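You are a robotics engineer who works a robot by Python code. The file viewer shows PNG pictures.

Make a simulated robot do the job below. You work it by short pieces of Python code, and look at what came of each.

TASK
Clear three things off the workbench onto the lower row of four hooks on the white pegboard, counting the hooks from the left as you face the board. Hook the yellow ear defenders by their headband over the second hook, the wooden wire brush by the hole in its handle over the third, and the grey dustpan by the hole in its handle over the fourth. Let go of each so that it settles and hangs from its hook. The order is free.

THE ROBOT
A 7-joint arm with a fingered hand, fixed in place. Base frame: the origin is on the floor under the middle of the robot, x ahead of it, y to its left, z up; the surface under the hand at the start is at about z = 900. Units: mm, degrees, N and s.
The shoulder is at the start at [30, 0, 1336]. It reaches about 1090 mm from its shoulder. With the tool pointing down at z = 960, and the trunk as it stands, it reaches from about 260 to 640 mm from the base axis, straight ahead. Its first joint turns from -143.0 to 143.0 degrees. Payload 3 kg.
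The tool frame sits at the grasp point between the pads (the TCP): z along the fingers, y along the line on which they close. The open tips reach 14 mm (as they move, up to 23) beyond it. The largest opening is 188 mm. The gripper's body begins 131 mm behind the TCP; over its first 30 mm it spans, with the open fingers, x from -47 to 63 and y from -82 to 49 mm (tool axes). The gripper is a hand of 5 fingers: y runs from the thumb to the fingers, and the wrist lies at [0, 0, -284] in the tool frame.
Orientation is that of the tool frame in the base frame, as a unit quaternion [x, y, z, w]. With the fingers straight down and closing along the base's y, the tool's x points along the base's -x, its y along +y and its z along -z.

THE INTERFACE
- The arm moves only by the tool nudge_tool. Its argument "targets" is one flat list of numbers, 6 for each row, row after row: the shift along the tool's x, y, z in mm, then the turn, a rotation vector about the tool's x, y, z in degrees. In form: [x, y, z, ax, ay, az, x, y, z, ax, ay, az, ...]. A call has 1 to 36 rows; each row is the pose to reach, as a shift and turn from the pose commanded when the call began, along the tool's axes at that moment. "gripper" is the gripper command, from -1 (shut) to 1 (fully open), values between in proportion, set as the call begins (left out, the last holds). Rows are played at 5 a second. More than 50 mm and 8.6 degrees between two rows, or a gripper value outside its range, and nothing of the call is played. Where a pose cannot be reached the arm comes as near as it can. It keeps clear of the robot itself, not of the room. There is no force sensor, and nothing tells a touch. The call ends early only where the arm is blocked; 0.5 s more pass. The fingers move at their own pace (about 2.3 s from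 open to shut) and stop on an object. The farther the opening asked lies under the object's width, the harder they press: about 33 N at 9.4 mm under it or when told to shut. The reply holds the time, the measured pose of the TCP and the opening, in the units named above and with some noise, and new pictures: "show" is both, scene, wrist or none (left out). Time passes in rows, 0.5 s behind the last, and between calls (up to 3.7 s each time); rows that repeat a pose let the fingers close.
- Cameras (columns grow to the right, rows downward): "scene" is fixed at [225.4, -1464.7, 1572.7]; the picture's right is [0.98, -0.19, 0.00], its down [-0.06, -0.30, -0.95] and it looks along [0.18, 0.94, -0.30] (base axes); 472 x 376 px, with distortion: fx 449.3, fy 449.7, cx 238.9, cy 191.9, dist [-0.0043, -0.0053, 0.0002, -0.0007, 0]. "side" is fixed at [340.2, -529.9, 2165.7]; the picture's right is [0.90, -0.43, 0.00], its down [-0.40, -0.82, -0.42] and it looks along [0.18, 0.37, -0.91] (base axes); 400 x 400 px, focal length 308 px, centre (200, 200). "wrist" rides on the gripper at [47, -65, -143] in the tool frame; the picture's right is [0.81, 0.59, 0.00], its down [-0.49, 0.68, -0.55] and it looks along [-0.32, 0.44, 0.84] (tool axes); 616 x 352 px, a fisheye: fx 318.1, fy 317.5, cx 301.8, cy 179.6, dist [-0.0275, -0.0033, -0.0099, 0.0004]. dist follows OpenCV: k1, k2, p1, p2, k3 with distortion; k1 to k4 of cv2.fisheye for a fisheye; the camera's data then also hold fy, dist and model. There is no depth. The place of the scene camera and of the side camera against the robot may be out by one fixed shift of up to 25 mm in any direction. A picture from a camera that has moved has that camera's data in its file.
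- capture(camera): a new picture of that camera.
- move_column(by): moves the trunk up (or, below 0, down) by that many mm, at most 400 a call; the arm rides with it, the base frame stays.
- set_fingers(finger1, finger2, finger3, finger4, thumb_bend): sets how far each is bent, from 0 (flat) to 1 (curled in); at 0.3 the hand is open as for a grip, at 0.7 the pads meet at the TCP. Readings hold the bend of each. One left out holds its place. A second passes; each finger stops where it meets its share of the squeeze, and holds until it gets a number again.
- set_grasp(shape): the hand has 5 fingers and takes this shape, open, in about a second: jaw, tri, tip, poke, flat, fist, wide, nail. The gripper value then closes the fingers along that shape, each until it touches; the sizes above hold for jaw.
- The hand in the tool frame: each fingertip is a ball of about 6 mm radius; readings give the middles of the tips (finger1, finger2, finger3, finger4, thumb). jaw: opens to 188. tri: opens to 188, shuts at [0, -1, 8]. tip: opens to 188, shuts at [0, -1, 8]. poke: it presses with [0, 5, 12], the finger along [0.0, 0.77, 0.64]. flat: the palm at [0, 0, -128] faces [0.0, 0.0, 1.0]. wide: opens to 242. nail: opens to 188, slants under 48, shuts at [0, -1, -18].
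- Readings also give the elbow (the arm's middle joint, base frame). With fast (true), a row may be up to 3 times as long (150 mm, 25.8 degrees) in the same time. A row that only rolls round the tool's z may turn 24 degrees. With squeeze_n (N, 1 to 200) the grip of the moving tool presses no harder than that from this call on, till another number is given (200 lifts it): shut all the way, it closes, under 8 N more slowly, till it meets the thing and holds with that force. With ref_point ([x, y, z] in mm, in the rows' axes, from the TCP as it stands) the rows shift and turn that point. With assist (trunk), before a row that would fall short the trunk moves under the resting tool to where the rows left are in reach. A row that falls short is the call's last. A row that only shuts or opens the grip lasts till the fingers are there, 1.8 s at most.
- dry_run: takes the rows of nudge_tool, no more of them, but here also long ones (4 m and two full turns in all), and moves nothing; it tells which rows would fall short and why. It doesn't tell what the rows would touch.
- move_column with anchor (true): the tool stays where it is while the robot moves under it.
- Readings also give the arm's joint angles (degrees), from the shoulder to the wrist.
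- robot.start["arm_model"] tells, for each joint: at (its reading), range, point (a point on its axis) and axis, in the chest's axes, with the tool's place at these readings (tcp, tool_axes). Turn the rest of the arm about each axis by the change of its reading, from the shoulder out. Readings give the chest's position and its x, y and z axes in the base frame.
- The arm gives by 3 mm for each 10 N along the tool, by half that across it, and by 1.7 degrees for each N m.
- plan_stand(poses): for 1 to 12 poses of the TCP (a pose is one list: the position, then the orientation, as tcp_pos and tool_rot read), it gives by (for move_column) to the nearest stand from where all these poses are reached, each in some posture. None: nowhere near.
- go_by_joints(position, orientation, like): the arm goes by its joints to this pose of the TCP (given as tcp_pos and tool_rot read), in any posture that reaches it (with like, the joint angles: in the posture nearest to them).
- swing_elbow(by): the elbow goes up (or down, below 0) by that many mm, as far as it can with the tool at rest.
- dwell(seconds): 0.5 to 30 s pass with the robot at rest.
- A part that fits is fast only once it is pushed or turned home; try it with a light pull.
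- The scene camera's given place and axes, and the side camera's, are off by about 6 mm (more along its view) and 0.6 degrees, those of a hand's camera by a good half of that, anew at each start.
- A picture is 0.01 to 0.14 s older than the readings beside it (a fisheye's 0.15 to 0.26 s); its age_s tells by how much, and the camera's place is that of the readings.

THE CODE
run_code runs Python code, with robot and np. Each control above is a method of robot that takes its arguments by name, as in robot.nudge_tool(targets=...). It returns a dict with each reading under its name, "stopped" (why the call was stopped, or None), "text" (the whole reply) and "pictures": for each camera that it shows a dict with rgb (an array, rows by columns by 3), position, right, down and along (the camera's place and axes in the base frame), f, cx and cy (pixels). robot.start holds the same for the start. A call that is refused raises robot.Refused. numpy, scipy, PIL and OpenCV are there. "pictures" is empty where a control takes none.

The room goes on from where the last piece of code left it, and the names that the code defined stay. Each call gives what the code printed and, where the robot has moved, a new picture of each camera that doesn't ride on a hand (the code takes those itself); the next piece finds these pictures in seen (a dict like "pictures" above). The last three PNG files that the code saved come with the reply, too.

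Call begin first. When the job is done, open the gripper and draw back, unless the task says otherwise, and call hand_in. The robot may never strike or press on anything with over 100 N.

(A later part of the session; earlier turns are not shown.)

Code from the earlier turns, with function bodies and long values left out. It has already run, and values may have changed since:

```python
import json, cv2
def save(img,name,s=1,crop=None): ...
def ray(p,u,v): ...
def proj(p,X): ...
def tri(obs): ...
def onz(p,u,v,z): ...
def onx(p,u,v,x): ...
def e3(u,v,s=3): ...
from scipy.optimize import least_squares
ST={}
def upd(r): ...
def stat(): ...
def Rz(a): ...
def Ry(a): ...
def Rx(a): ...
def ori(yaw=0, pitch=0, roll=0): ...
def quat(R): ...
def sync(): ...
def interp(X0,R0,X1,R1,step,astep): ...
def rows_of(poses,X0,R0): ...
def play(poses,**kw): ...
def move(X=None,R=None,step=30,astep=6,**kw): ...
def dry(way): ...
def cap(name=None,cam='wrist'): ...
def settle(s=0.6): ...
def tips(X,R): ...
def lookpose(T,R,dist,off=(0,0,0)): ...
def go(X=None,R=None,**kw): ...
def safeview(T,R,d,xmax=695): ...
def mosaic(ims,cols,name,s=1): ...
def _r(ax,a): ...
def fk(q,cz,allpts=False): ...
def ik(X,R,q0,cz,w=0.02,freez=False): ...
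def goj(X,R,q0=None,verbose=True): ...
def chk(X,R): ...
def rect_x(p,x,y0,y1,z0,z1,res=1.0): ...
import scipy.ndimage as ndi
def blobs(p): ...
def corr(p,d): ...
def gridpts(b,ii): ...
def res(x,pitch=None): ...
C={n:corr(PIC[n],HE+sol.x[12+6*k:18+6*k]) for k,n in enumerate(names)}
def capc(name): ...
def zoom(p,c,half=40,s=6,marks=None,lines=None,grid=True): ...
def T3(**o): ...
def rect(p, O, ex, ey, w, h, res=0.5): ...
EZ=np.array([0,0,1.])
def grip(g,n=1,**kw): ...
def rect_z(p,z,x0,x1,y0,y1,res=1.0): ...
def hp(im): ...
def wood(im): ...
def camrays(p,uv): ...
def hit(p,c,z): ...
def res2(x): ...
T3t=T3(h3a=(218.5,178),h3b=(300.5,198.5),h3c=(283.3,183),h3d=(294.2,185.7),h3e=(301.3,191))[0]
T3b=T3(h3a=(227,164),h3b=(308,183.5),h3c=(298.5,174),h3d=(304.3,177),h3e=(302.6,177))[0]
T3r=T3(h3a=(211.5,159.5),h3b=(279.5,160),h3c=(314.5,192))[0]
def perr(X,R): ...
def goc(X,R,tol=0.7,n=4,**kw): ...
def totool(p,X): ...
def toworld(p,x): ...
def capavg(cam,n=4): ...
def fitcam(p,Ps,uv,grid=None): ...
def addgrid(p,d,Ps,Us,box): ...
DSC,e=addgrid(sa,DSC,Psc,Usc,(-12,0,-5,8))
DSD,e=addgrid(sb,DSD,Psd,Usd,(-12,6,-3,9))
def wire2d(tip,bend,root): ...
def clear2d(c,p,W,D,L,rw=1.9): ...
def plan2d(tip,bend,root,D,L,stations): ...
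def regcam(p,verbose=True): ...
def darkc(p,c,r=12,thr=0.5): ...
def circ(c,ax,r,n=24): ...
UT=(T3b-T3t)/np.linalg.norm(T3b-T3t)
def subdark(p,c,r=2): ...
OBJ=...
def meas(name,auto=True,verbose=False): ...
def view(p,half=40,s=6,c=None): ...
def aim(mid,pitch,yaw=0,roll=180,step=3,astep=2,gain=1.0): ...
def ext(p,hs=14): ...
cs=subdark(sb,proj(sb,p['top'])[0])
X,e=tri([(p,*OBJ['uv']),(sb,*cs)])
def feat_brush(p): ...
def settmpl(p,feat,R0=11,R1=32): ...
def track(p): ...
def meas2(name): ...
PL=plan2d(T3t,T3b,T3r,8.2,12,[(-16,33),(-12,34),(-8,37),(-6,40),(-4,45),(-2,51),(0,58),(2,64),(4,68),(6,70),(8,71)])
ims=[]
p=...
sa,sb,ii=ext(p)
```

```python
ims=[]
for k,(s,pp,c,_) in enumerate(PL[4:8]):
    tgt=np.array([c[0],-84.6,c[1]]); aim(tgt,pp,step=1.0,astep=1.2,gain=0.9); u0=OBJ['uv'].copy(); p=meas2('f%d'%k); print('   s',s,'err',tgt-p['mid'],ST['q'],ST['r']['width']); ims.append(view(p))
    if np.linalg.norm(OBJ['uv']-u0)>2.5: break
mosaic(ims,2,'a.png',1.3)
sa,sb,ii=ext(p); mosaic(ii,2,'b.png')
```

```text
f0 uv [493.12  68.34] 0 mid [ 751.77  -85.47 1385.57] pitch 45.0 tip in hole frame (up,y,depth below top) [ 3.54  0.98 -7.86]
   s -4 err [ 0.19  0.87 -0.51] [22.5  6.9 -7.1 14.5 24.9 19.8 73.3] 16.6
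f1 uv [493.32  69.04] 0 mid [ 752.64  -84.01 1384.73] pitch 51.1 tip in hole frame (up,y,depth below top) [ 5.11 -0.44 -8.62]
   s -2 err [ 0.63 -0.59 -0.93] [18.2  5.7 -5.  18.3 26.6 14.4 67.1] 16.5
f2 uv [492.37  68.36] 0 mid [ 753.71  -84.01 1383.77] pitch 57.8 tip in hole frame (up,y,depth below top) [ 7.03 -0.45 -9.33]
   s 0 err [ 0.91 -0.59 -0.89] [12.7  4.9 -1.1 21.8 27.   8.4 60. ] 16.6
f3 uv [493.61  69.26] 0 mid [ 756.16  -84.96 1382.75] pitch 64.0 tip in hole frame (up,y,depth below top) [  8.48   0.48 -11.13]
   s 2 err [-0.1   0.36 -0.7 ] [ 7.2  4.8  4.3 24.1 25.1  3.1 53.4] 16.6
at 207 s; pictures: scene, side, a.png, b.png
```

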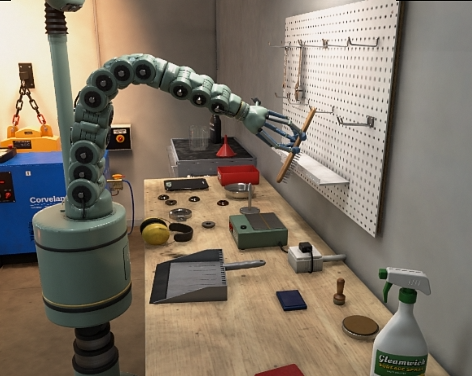

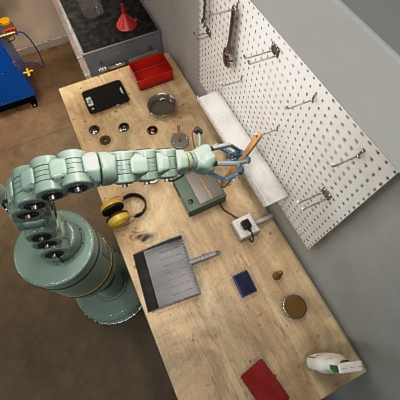

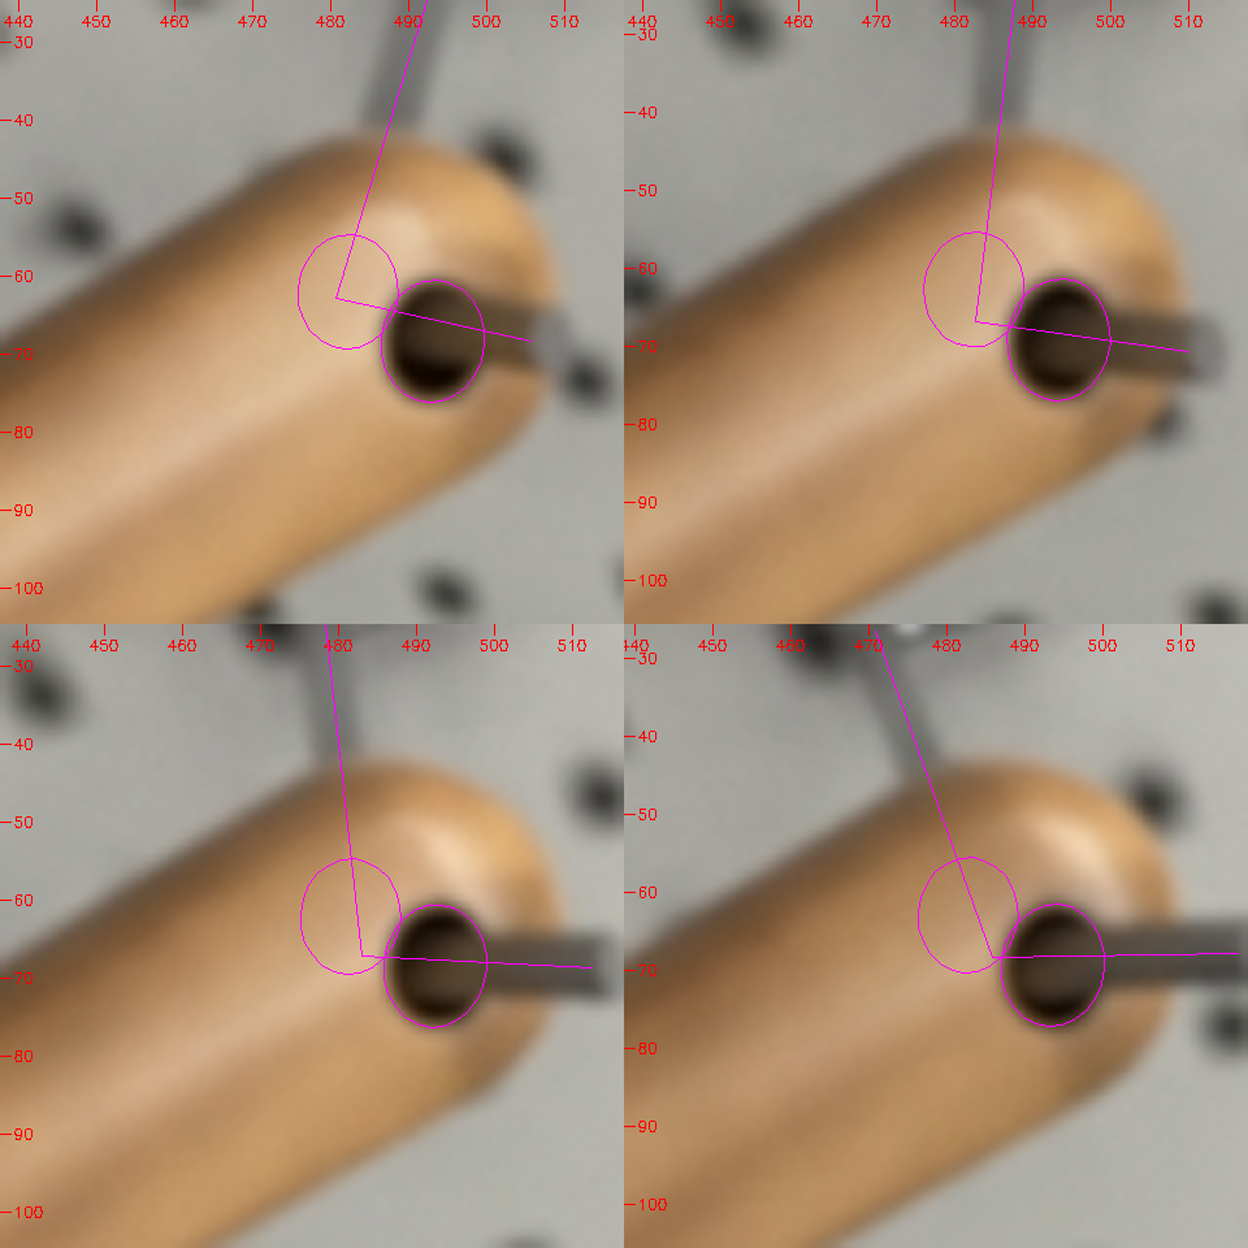

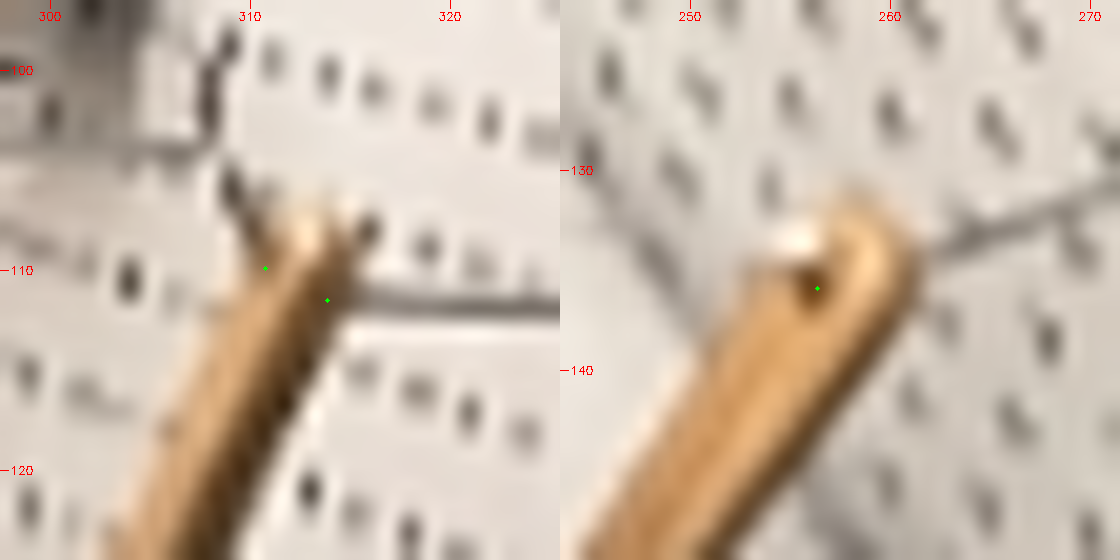

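```python
ims=[]
for k,(s,pp,c,_) in enumerate(PL[8:10]):
    tgt=np.array([c[0],-84.6,c[1]]); aim(tgt,pp,step=1.0,astep=1.2,gain=0.9); u0=OBJ['uv'].copy(); p=meas2('g%d'%k); print('   s',s,'err',tgt-p['mid'],ST['q'],ST['r']['width']); ims.append(view(p))
    if np.linalg.norm(OBJ['uv']-u0)>2.5: break
mosaic(ims,2,'a.png',1.3)
sa,sb,ii=ext(p)
LIP=np.array([[733,-241,1197],[733,-84,1197],[733,300,1197.]])
mosaic([zoom(sa,(305,145),50,9,marks=LIP),zoom(sb,(240,160),50,9,marks=LIP)],2,'b.png'); save(p['rgb'],'c.png',2)
```

```text
g0 uv [494.11  69.42] 0 mid [ 757.5   -85.22 1382.17] pitch 67.9 tip in hole frame (up,y,depth below top) [  9.67   0.73 -11.97]
   s 4 err [ 0.31  0.62 -0.67] [ 3.5  4.8  9.2 25.3 21.7 -0.2 48.8] 16.6
g1 uv [494.59  70.37] 0 mid [ 758.24  -84.54 1381.84] pitch 70.4 tip in hole frame (up,y,depth below top) [ 10.5    0.09 -12.34]
   s 6 err [ 1.42 -0.06 -0.82] [ 1.3  4.8 12.6 25.8 18.7 -2.1 46.1] 16.6
at 211 s; pictures: scene, side, a.png, b.png, c.png
```

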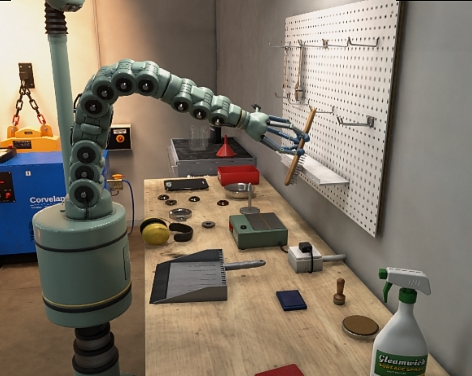

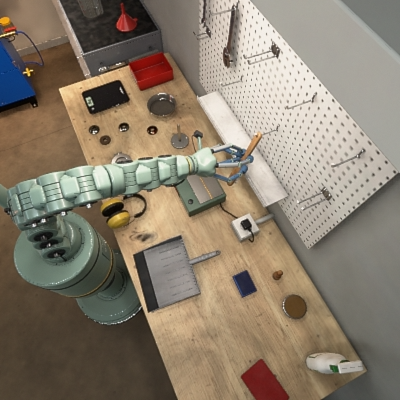

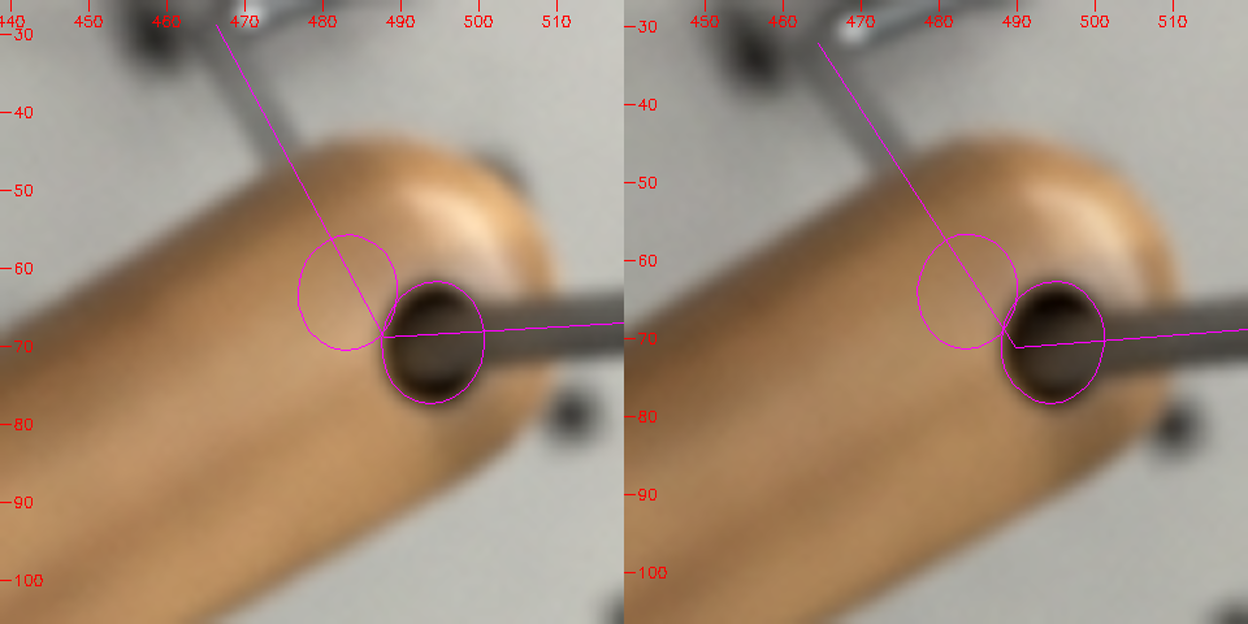

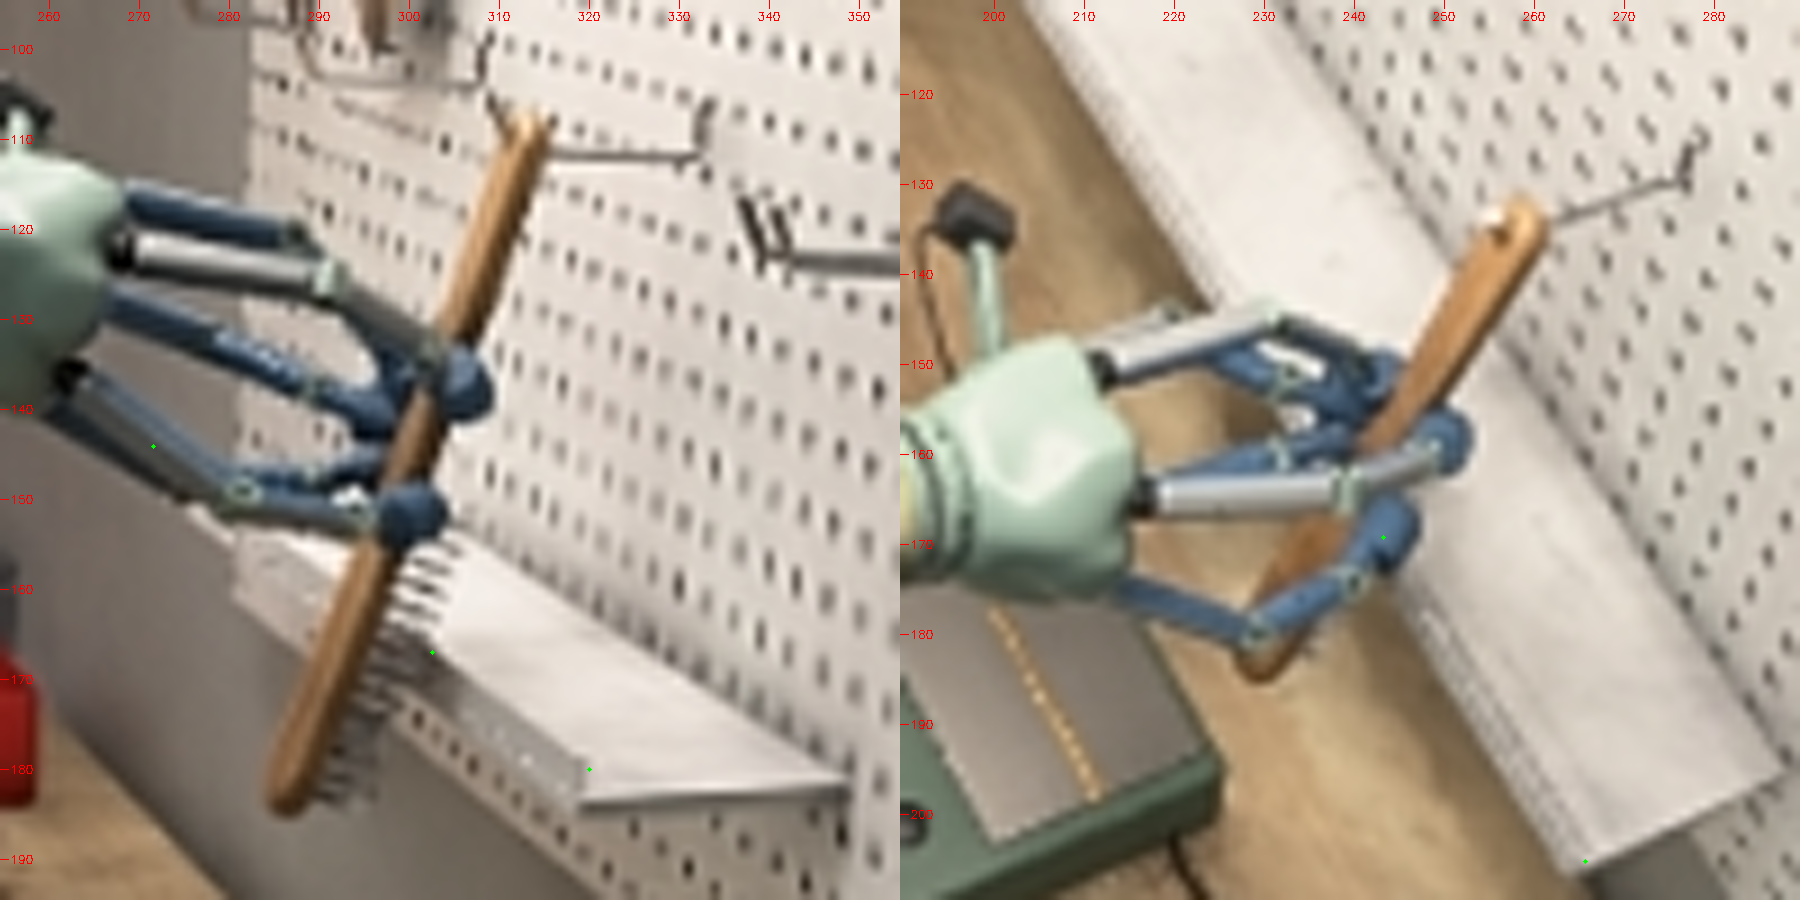

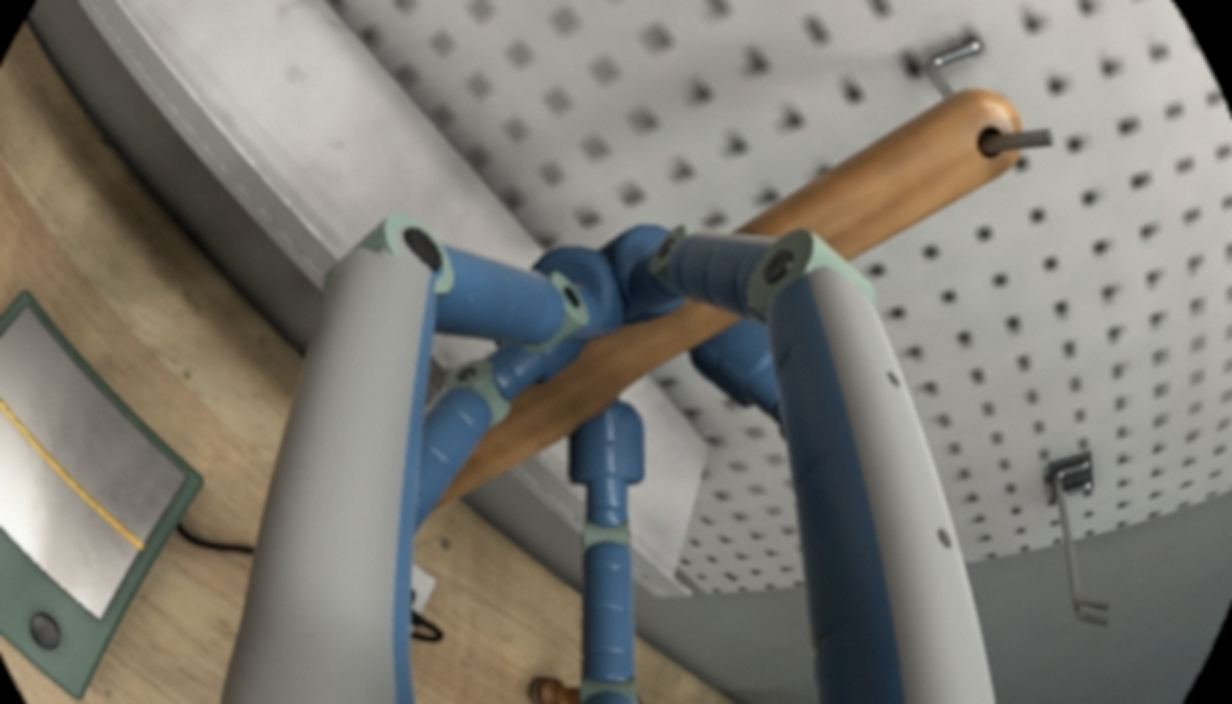

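```python
grip(-0.75,n=3); grip(-0.4,n=3); grip(0.4,n=4); settle(1.5); print(ST['r']['fingertips']); p=capc('r0')
go(ST['X']-ST['R'][:,2]*110,None,step=12); settle(1.5); stat(); p2=capc('r1')
mosaic([p['rgb'],p2['rgb']],1,'c.png',2)
sa=corr(capavg('scene',3),DSC); sb=corr(capavg('side',3),DSD)
mosaic([zoom(sa,(305,145),50,9,marks=LIP),zoom(sb,(240,160),50,9,marks=LIP)],2,'b.png')
```

```text
[[68.1, -21.8, 8.2], [41.7, 57.7, 7.2], [-41.8, 57.2, 8.3], [-68.4, -22.6, 7.1], [0.2, -72.2, 7.2]]
t 226.6 X [ 616.8  -75.6 1320.2] z [0.924, 0.003, -0.382] x [0.382, -0.002, 0.924] w 127.0 q [ 9.8 -1.5 11.  30.3 20.6 -1.  46.4] cz 1142.1 stop None
at 227 s; pictures: scene, side, c.png, b.png
```

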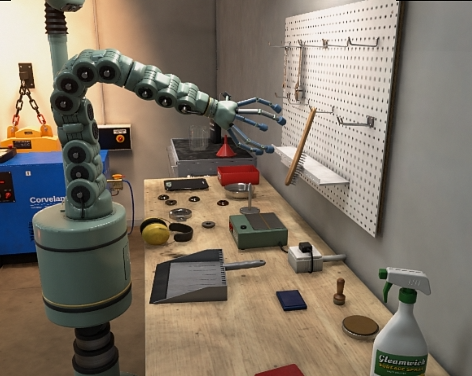

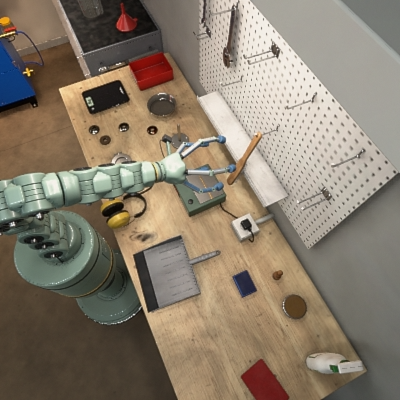

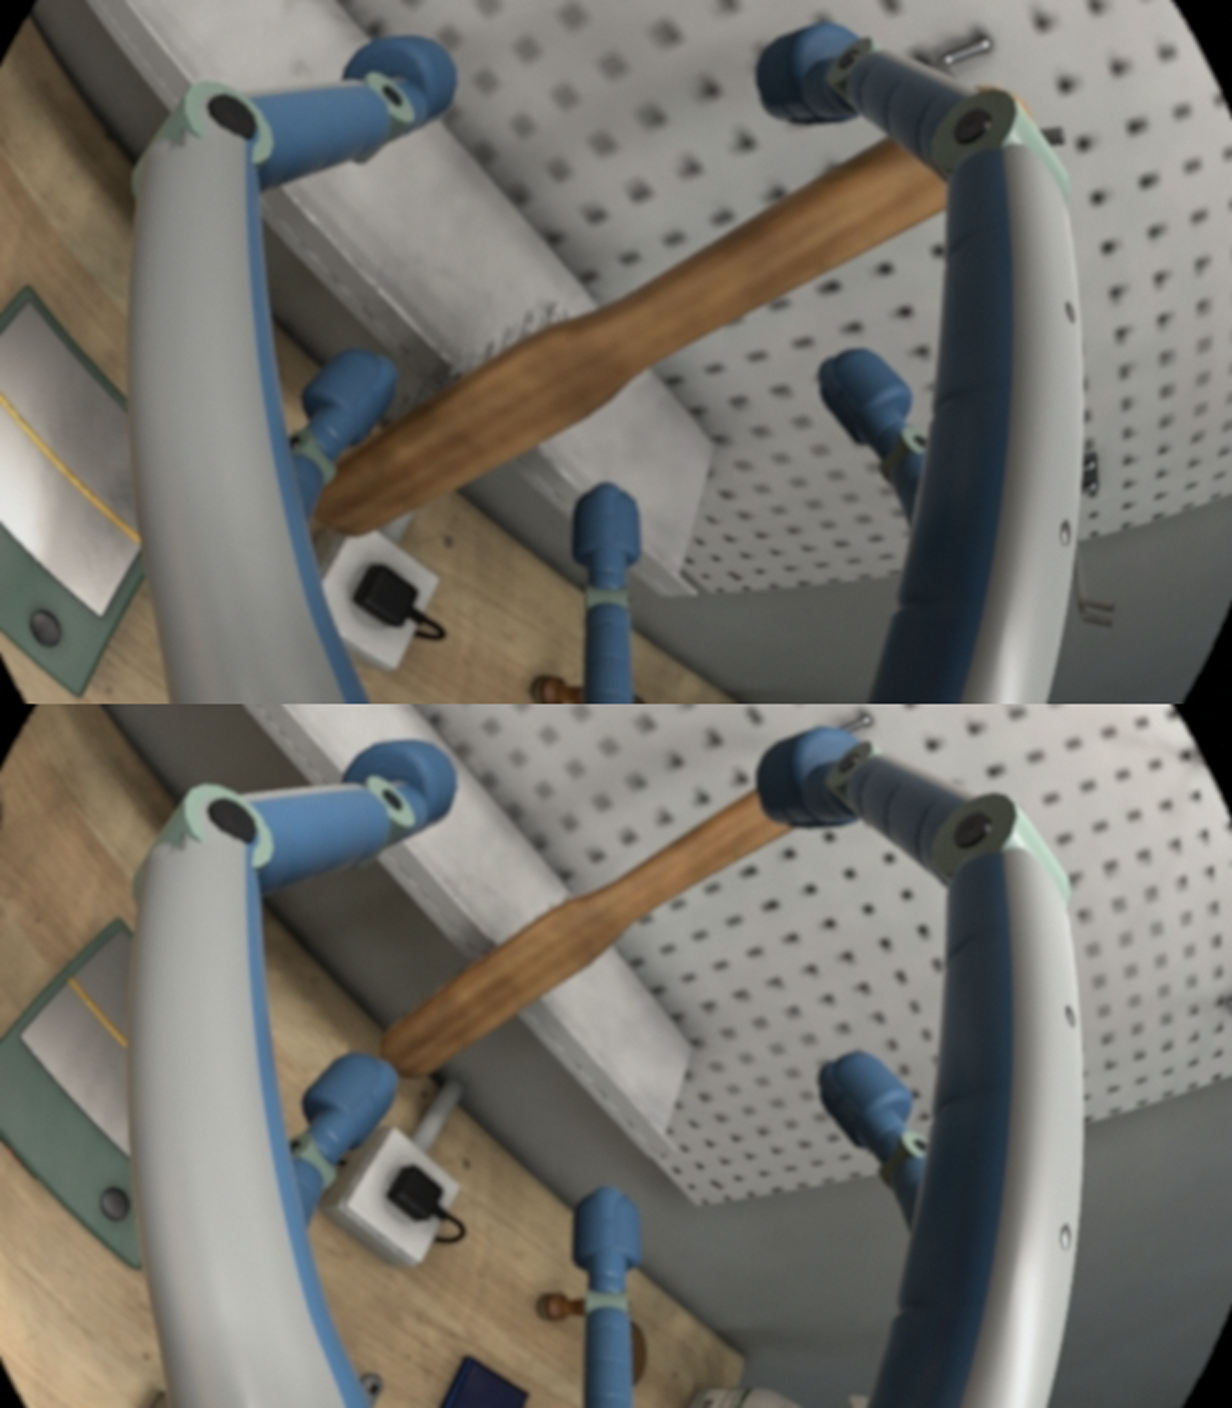

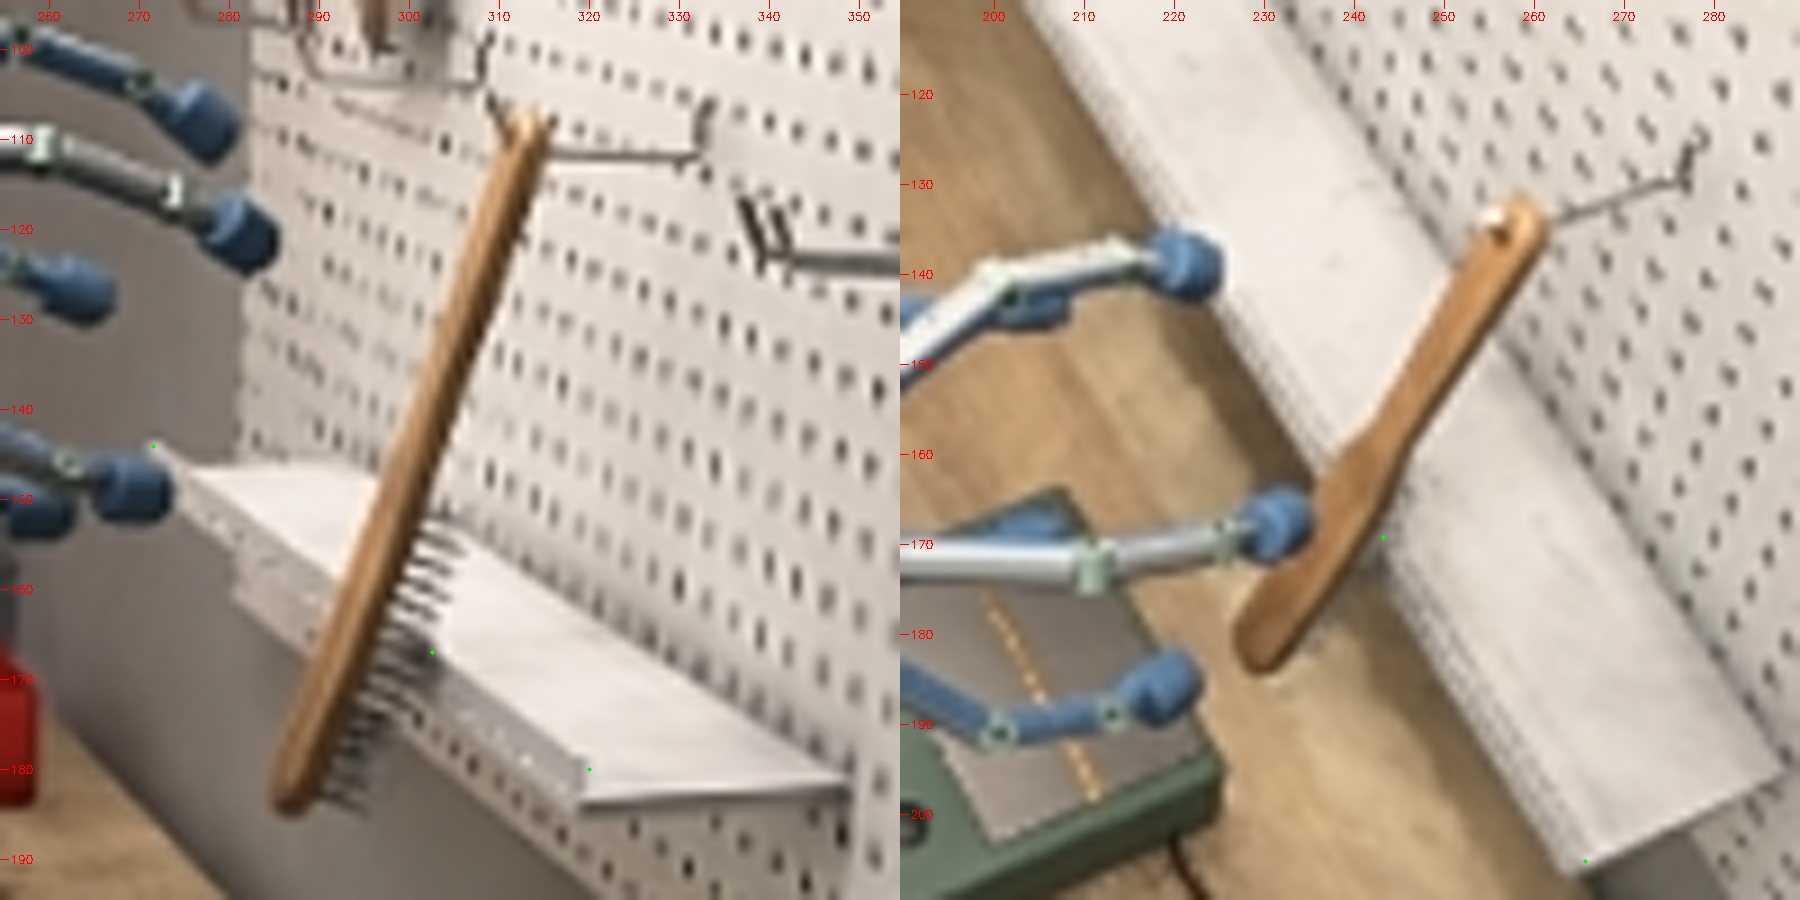

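```python
HPm=np.array([74,13,0.])
for cz in (1250,1300,1350,1400,1450):
    q=[35,15,0,10,0,25,50]
    for pp,c in [(30,(722,1420)),(33,(736,1396)),(58,(744,1383)),(80,(765,1381))]:
        R=ori(0,pp,180); q,e=ik(np.array([c[0],-349,c[1]])-R@HPm,R,q,cz); print(cz,pp,q,round(e,1))
go([540,-120,1290],ori(0,45,180))
r=upd(robot.move_column(by=1300-ST['cz'],anchor=True)); sync(); stat()
grip(1)
RP=ori(0,0,174)
for n,X,R in [('p4',[400,-270,1150],RP),('p5',[480,-265,1030],RP)]:
    if chk(X,R): go(X,R); stat(); capc(n)
mosaic([C[n]['rgb'] for n in ('p4','p5')],1,'a.png',2)
```

```text
1250 30 [35.43 21.07  1.25 -4.8  17.82 35.8  62.2 ] 22.7
1250 33 [35.32 22.13  1.26 -4.77 19.13 34.45 61.69] 10.2
1250 58 [  5.96  36.43  34.05 -17.    69.83  31.93  66.85] 0.1
1250 80 [-3.85 37.   36.   -9.05 86.53 23.4  36.17] 35.4
1300 30 [35.45 22.42  1.2  -4.8  17.69 35.35 61.07] 4.7
1300 33 [34.16 19.88  1.72  1.4  17.66 29.23 56.02] 0.0
1300 58 [19.14 14.11 18.14 15.73 33.42 11.49 13.06] 0.0
1300 80 [  5.    17.65  30.8   14.82  75.9   13.7  -39.18] 0.0
1350 30 [34.37 19.    1.58  3.47 16.02 28.25 54.6 ] 0.0
1350 33 [34.02 18.39  1.77  6.53 18.18 24.13 51.12] 0.0
1350 58 [17.68 15.22 20.43 16.61 40.41 10.21  1.57] 0.0
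1350 80 [  6.87  20.03  29.67  15.36  85.73  15.26 -47.28] 0.0
1400 30 [33.42 18.12  2.2   7.59 16.04 23.81 50.53] 0.0
1400 33 [33.35 18.26  2.28  9.47 19.21 20.54 46.97] 0.0
1400 58 [14.55 16.7  23.64 16.66 47.    9.75 -9.63] 0.0
1400 80 [  7.72  22.75  28.45  15.25  93.8   17.07 -52.08] 0.0
1450 30 [32.73 18.24  2.76 10.18 16.85 20.4  46.96] 0.0
1450 33 [32.78 18.8   2.78 11.42 20.98 17.62 42.81] 0.0
1450 58 [ 11.82  18.67  25.97  16.3   55.68  10.07 -20.6 ] 0.0
1450 80 [  9.14  25.68  26.27  14.86 101.9   18.85 -55.14] 0.0
t 231.4 X [ 539.  -122.7 1287.2] z [0.707, 0.006, -0.707] x [0.707, -0.002, 0.707] w 127.1 q [22.1  1.2 10.2 32.9 17.1  1.5 42.4] cz 1298.4 stop None
t 235.3 X [ 401.1 -269.5 1148.2] z [-0.0, -0.008, -1.0] x [0.994, -0.112, 0.0] w 188.0 q [41.5 10.9 -6.2 22.5 12.1 18.9 55. ] cz 1300.3 stop None
t 237.3 X [ 481.4 -262.4 1032.9] z [0.0, 0.002, -1.0] x [0.995, -0.102, -0.0] w 188.0 q [40.1 18.5 -9.  18.1 13.1 17.2 62.5] cz 1300.3 stop None
at 237 s; pictures: scene, side, a.png
```

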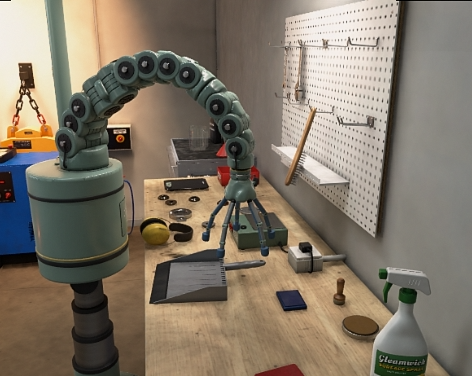

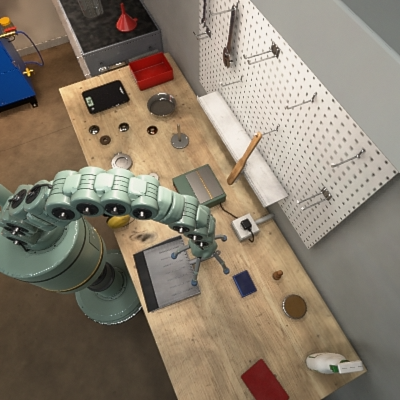

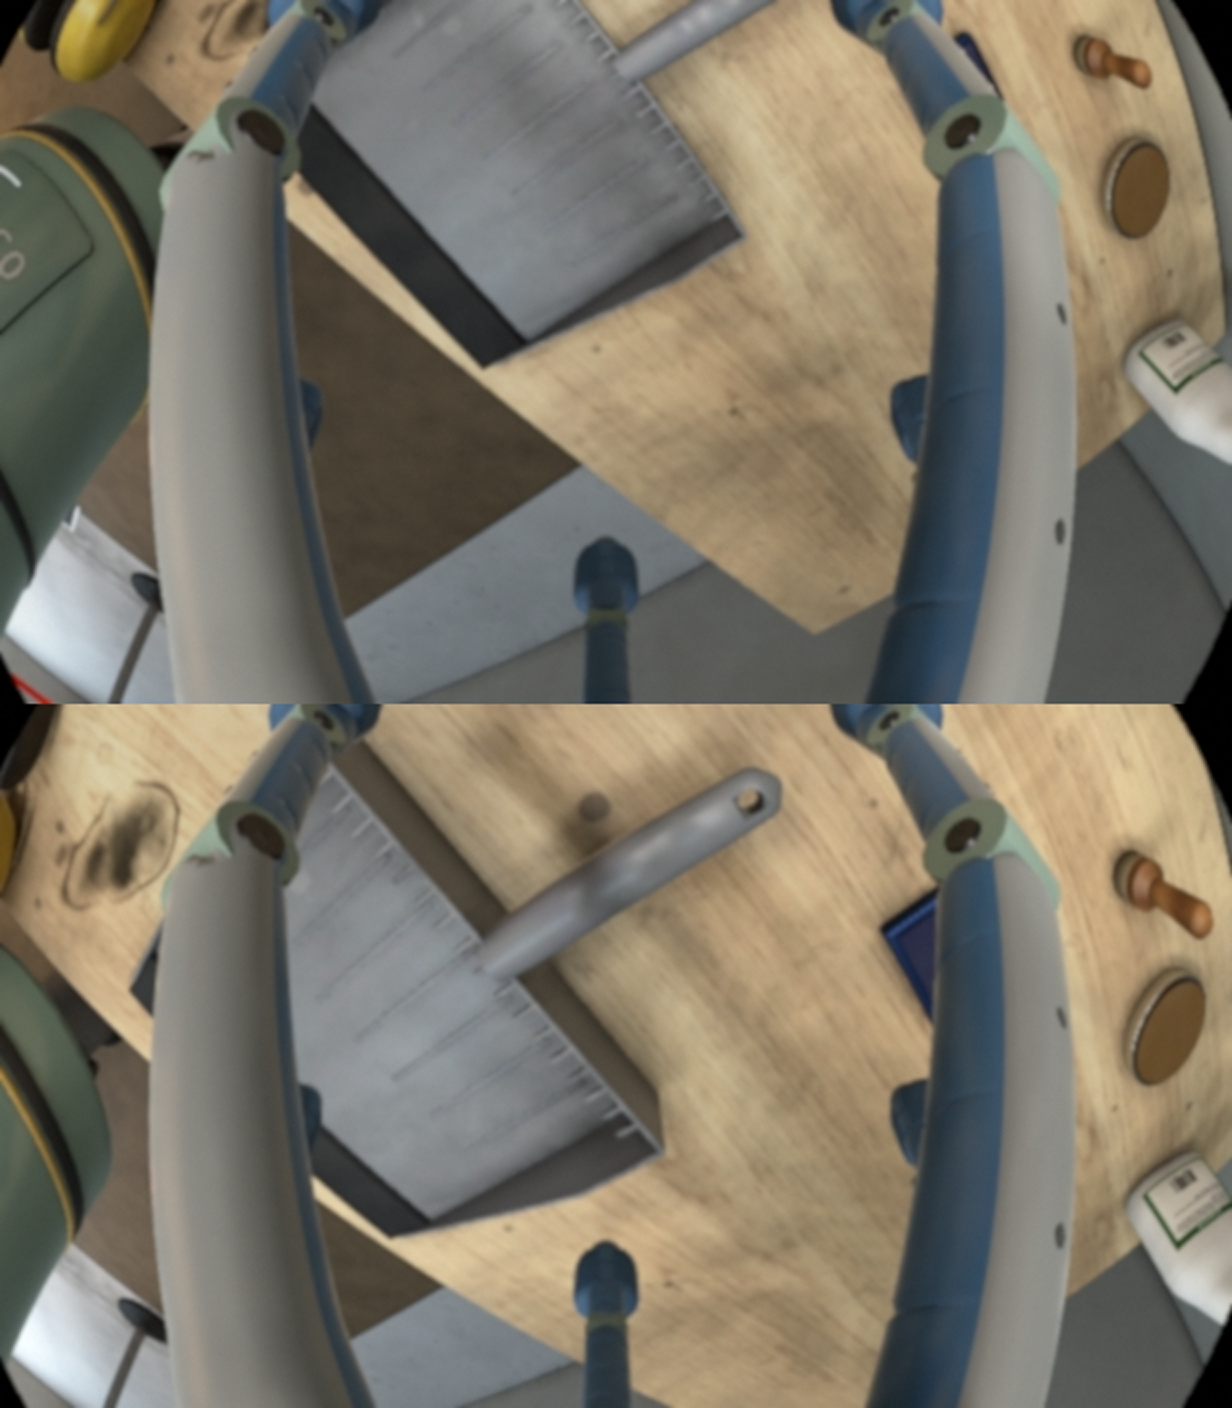

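```python
ph,e=T3(p1=(219,160),p2=(270.8,130),p3=(262.2,174),b1=(399.7,258.3),b2=(361,323.2),p5=(374.7,47.7)); print('hole',ph,e)
BRt,e=T3(p4=(372,118.5),p5=(331.5,223.5),p1=(246,11.5),b2=((1226-801)/1.3,(764-458)/1.3)); print('back right top',BRt,e)
BLt,e=T3(p1=(356,190),p2=(585/1.3,229/1.3),p3=((1317-801)/1.3,16/1.3)); print('back left top',BLt,e)
FR=onz(C['p4'],242,183.5,900); print('front right',FR,onz(C['p5'],195,266.5,900),onz(C['b2'],(1369-801)/1.3,(513-458)/1.3,900))
print('back right bottom',onz(C['p5'],328.5,198,900), 'front left',onz(C['b2'],(1525-801)/1.3,(657-458)/1.3,900))
pv=BLt-BRt; print(np.linalg.norm(pv),np.degrees(np.arctan2(-pv[0],pv[1]))); pv[2]=0; pv/=np.linalg.norm(pv); pu=np.cross(pv,EZ)
print([(np.array(P)-ph)@np.stack([pu,pv,EZ],1) for P in (BRt,BLt,FR)])
mosaic([rect(C[n],ph-pu*60-EZ*12,pu,pv,180,60,0.2) for n in ['p1','p2','p3','p5']],2,'b.png')
save(zoom(C['p5'],(374,48),25,12),'a.png')
```

```text
hole [ 548.79 -261.17  958.05] [0.44 0.29 0.58 0.4  0.39 0.73]
back right top [ 422.78 -368.35  945.97] [0.83 0.56 1.21 0.76]
back left top [ 449.49 -126.74  944.55] [0.34 0.62 0.63]
front right [ 213.89 -343.61  900.  ] [ 212.02 -343.17  900.  ] [ 211.83 -344.68  900.  ]
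back right bottom [ 419.91 -371.92  900.  ] front left [ 237.45 -109.    900.  ]
243.08329790647826 -6.307447944499839
[array([-113.47, -120.38,  -12.08]), array([-113.47,  122.7 ,  -13.5 ]), array([-323.82, -118.73,  -58.05])]
at 237 s; pictures: b.png, a.png
```

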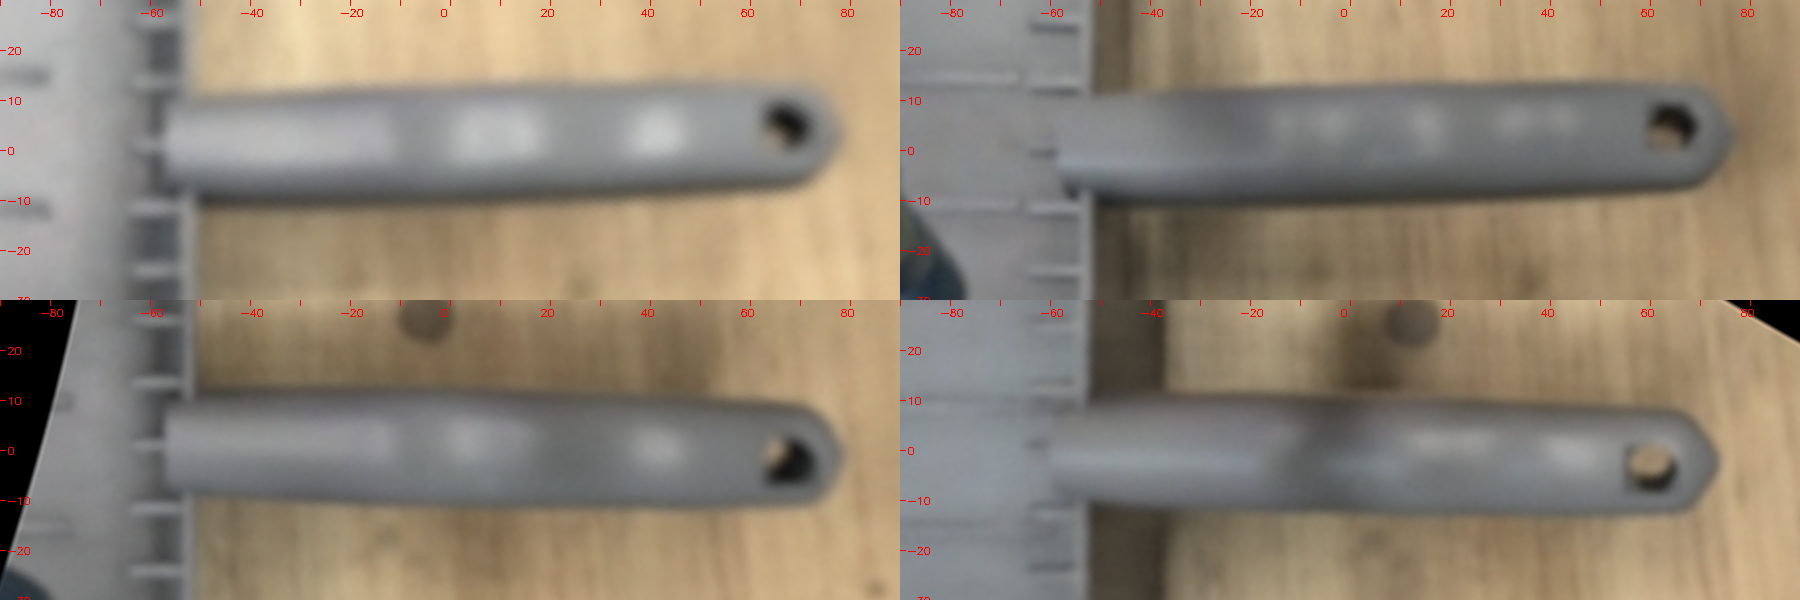

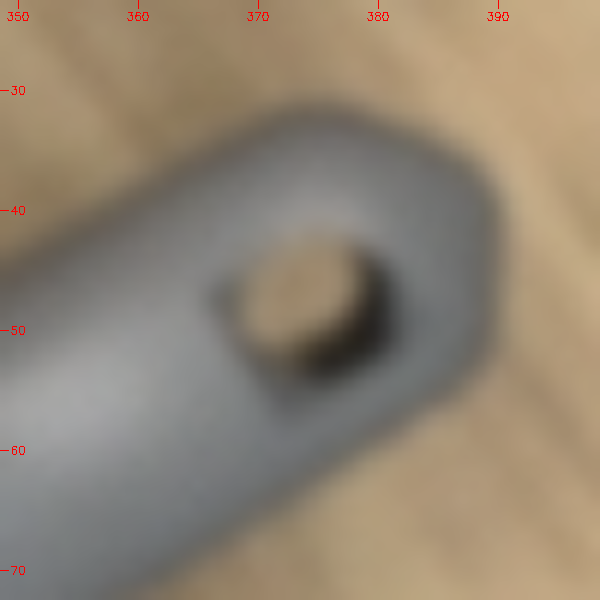

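```python
def fingers(**k):
    r=upd(robot.set_fingers(**k)); return r
fingers(finger1=.62,finger4=.62,thumb_bend=.6,finger2=.5,finger3=.53); settle(1.5); print(ST['r']['fingertips'],ST['r']['bend'])
RP=ori(-6.3,6,180)
Hc=ph-pu*72+pv*0.7; Hc[2]=946.8
GP=Hc-RP@[0,14,6.5]; print(GP)
goc(GP+[0,0,35],RP,n=2); stat(); p=capc('p6')
tp=np.array(ST['r']['fingertips'])
im=rect(p,ph-pu*60-EZ*12,pu,pv,180,120,0.2)
for t in tips(GP,RP):
    d=t-(ph-pu*60); cv2.circle(im,(int((d@pu+90)/.2),int((60-d@pv)/.2)),30,(0,255,0),1)
save(im,'b.png'); save(p['rgb'],'a.png',2)
```

```text
[[24.0, -8.1, 6.9], [32.9, 43.9, 8.6], [-27.5, 37.3, 7.1], [-24.2, -8.3, 7.4], [-0.2, -30.3, 7.1]] [0.62, 0.5, 0.53, 0.62, 0.6]
[ 478.17 -238.57  953.26]
err [-1.53  0.53  0.56] [0.13 0.08 0.14]
t 244.9 X [ 479.7 -239.1  987.7] z [0.105, -0.014, -0.994] x [0.988, -0.111, 0.106] w 17.6 q [34.6 18.2 -5.7 22.6 17.1  9.9 56.8] cz 1300.3 stop None
at 245 s; pictures: scene, side, b.png, a.png
```

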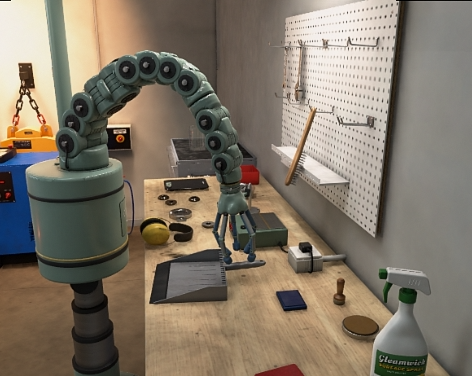

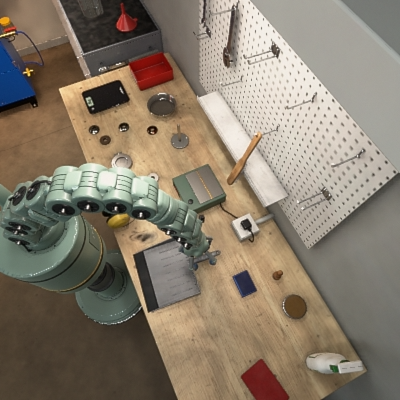

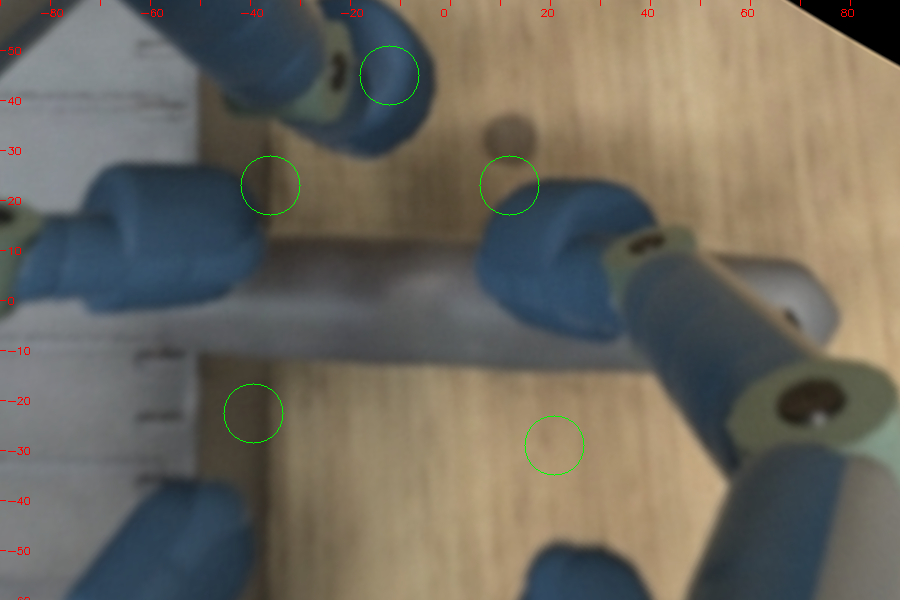

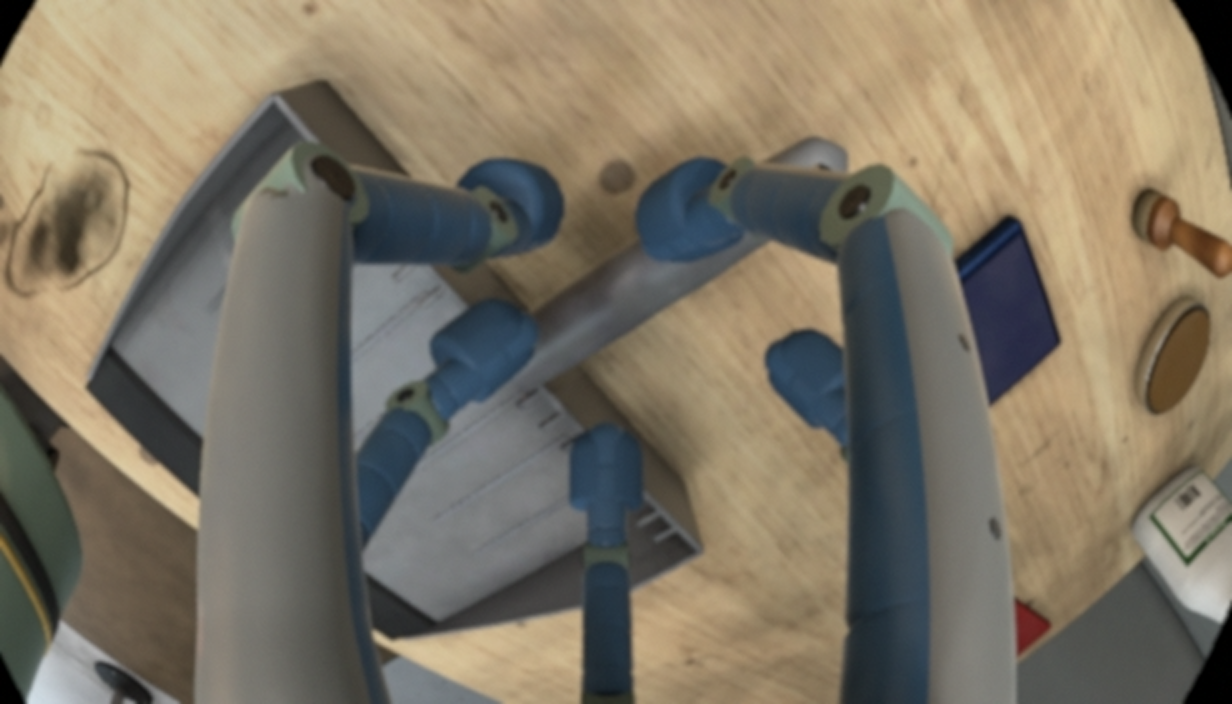

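```python
GP=GP+pu*2.5+[0,0,.3]
goc(GP,RP,step=6,n=2); stat(); p=capc('p7')
fingers(finger1=.7,finger4=.7,thumb_bend=.715,finger2=.56,finger3=.56); settle(1); print(ST['r']['fingertips'],ST['r']['bend']); p1=capc('p8')
fingers(finger2=.7,finger3=.7); settle(1.5); print(ST['r']['fingertips'],ST['r']['bend']); p2=capc('p9'); stat()
mosaic([p['rgb'],p1['rgb'],p2['rgb']],2,'a.png',1.4)
q=cap(cam='scene'); save(zoom(q,(235,262),40,10),'b.png')
```

```text
err [ 0.45 -0.75  0.16] [0.13 0.19 0.14]
t 248.9 X [ 480.2 -238.1  953.4] z [0.107, -0.014, -0.994] x [0.988, -0.111, 0.108] w 17.6 q [34.5 19.9 -5.6 22.3 17.1  8.6 56.7] cz 1300.3 stop None
[[8.8, -3.5, 6.8], [22.5, 31.8, 8.0], [-22.9, 31.8, 8.0], [-9.0, -2.8, 9.3], [0.4, -6.8, 7.0]] [0.69, 0.56, 0.56, 0.69, 0.7]
[[7.0, -1.8, 8.4], [20.0, 26.8, 15.6], [-20.3, 28.1, 15.0], [-7.9, -2.5, 7.2], [0.4, -7.3, 8.2]] [0.69, 0.57, 0.57, 0.69, 0.7]
t 253.4 X [ 479.6 -239.1  954.2] z [0.107, -0.012, -0.994] x [0.988, -0.111, 0.108] w 0.2 q [34.5 19.9 -5.4 22.3 17.1  8.6 56.4] cz 1300.3 stop None
at 253 s; pictures: scene, side, a.png, b.png
```

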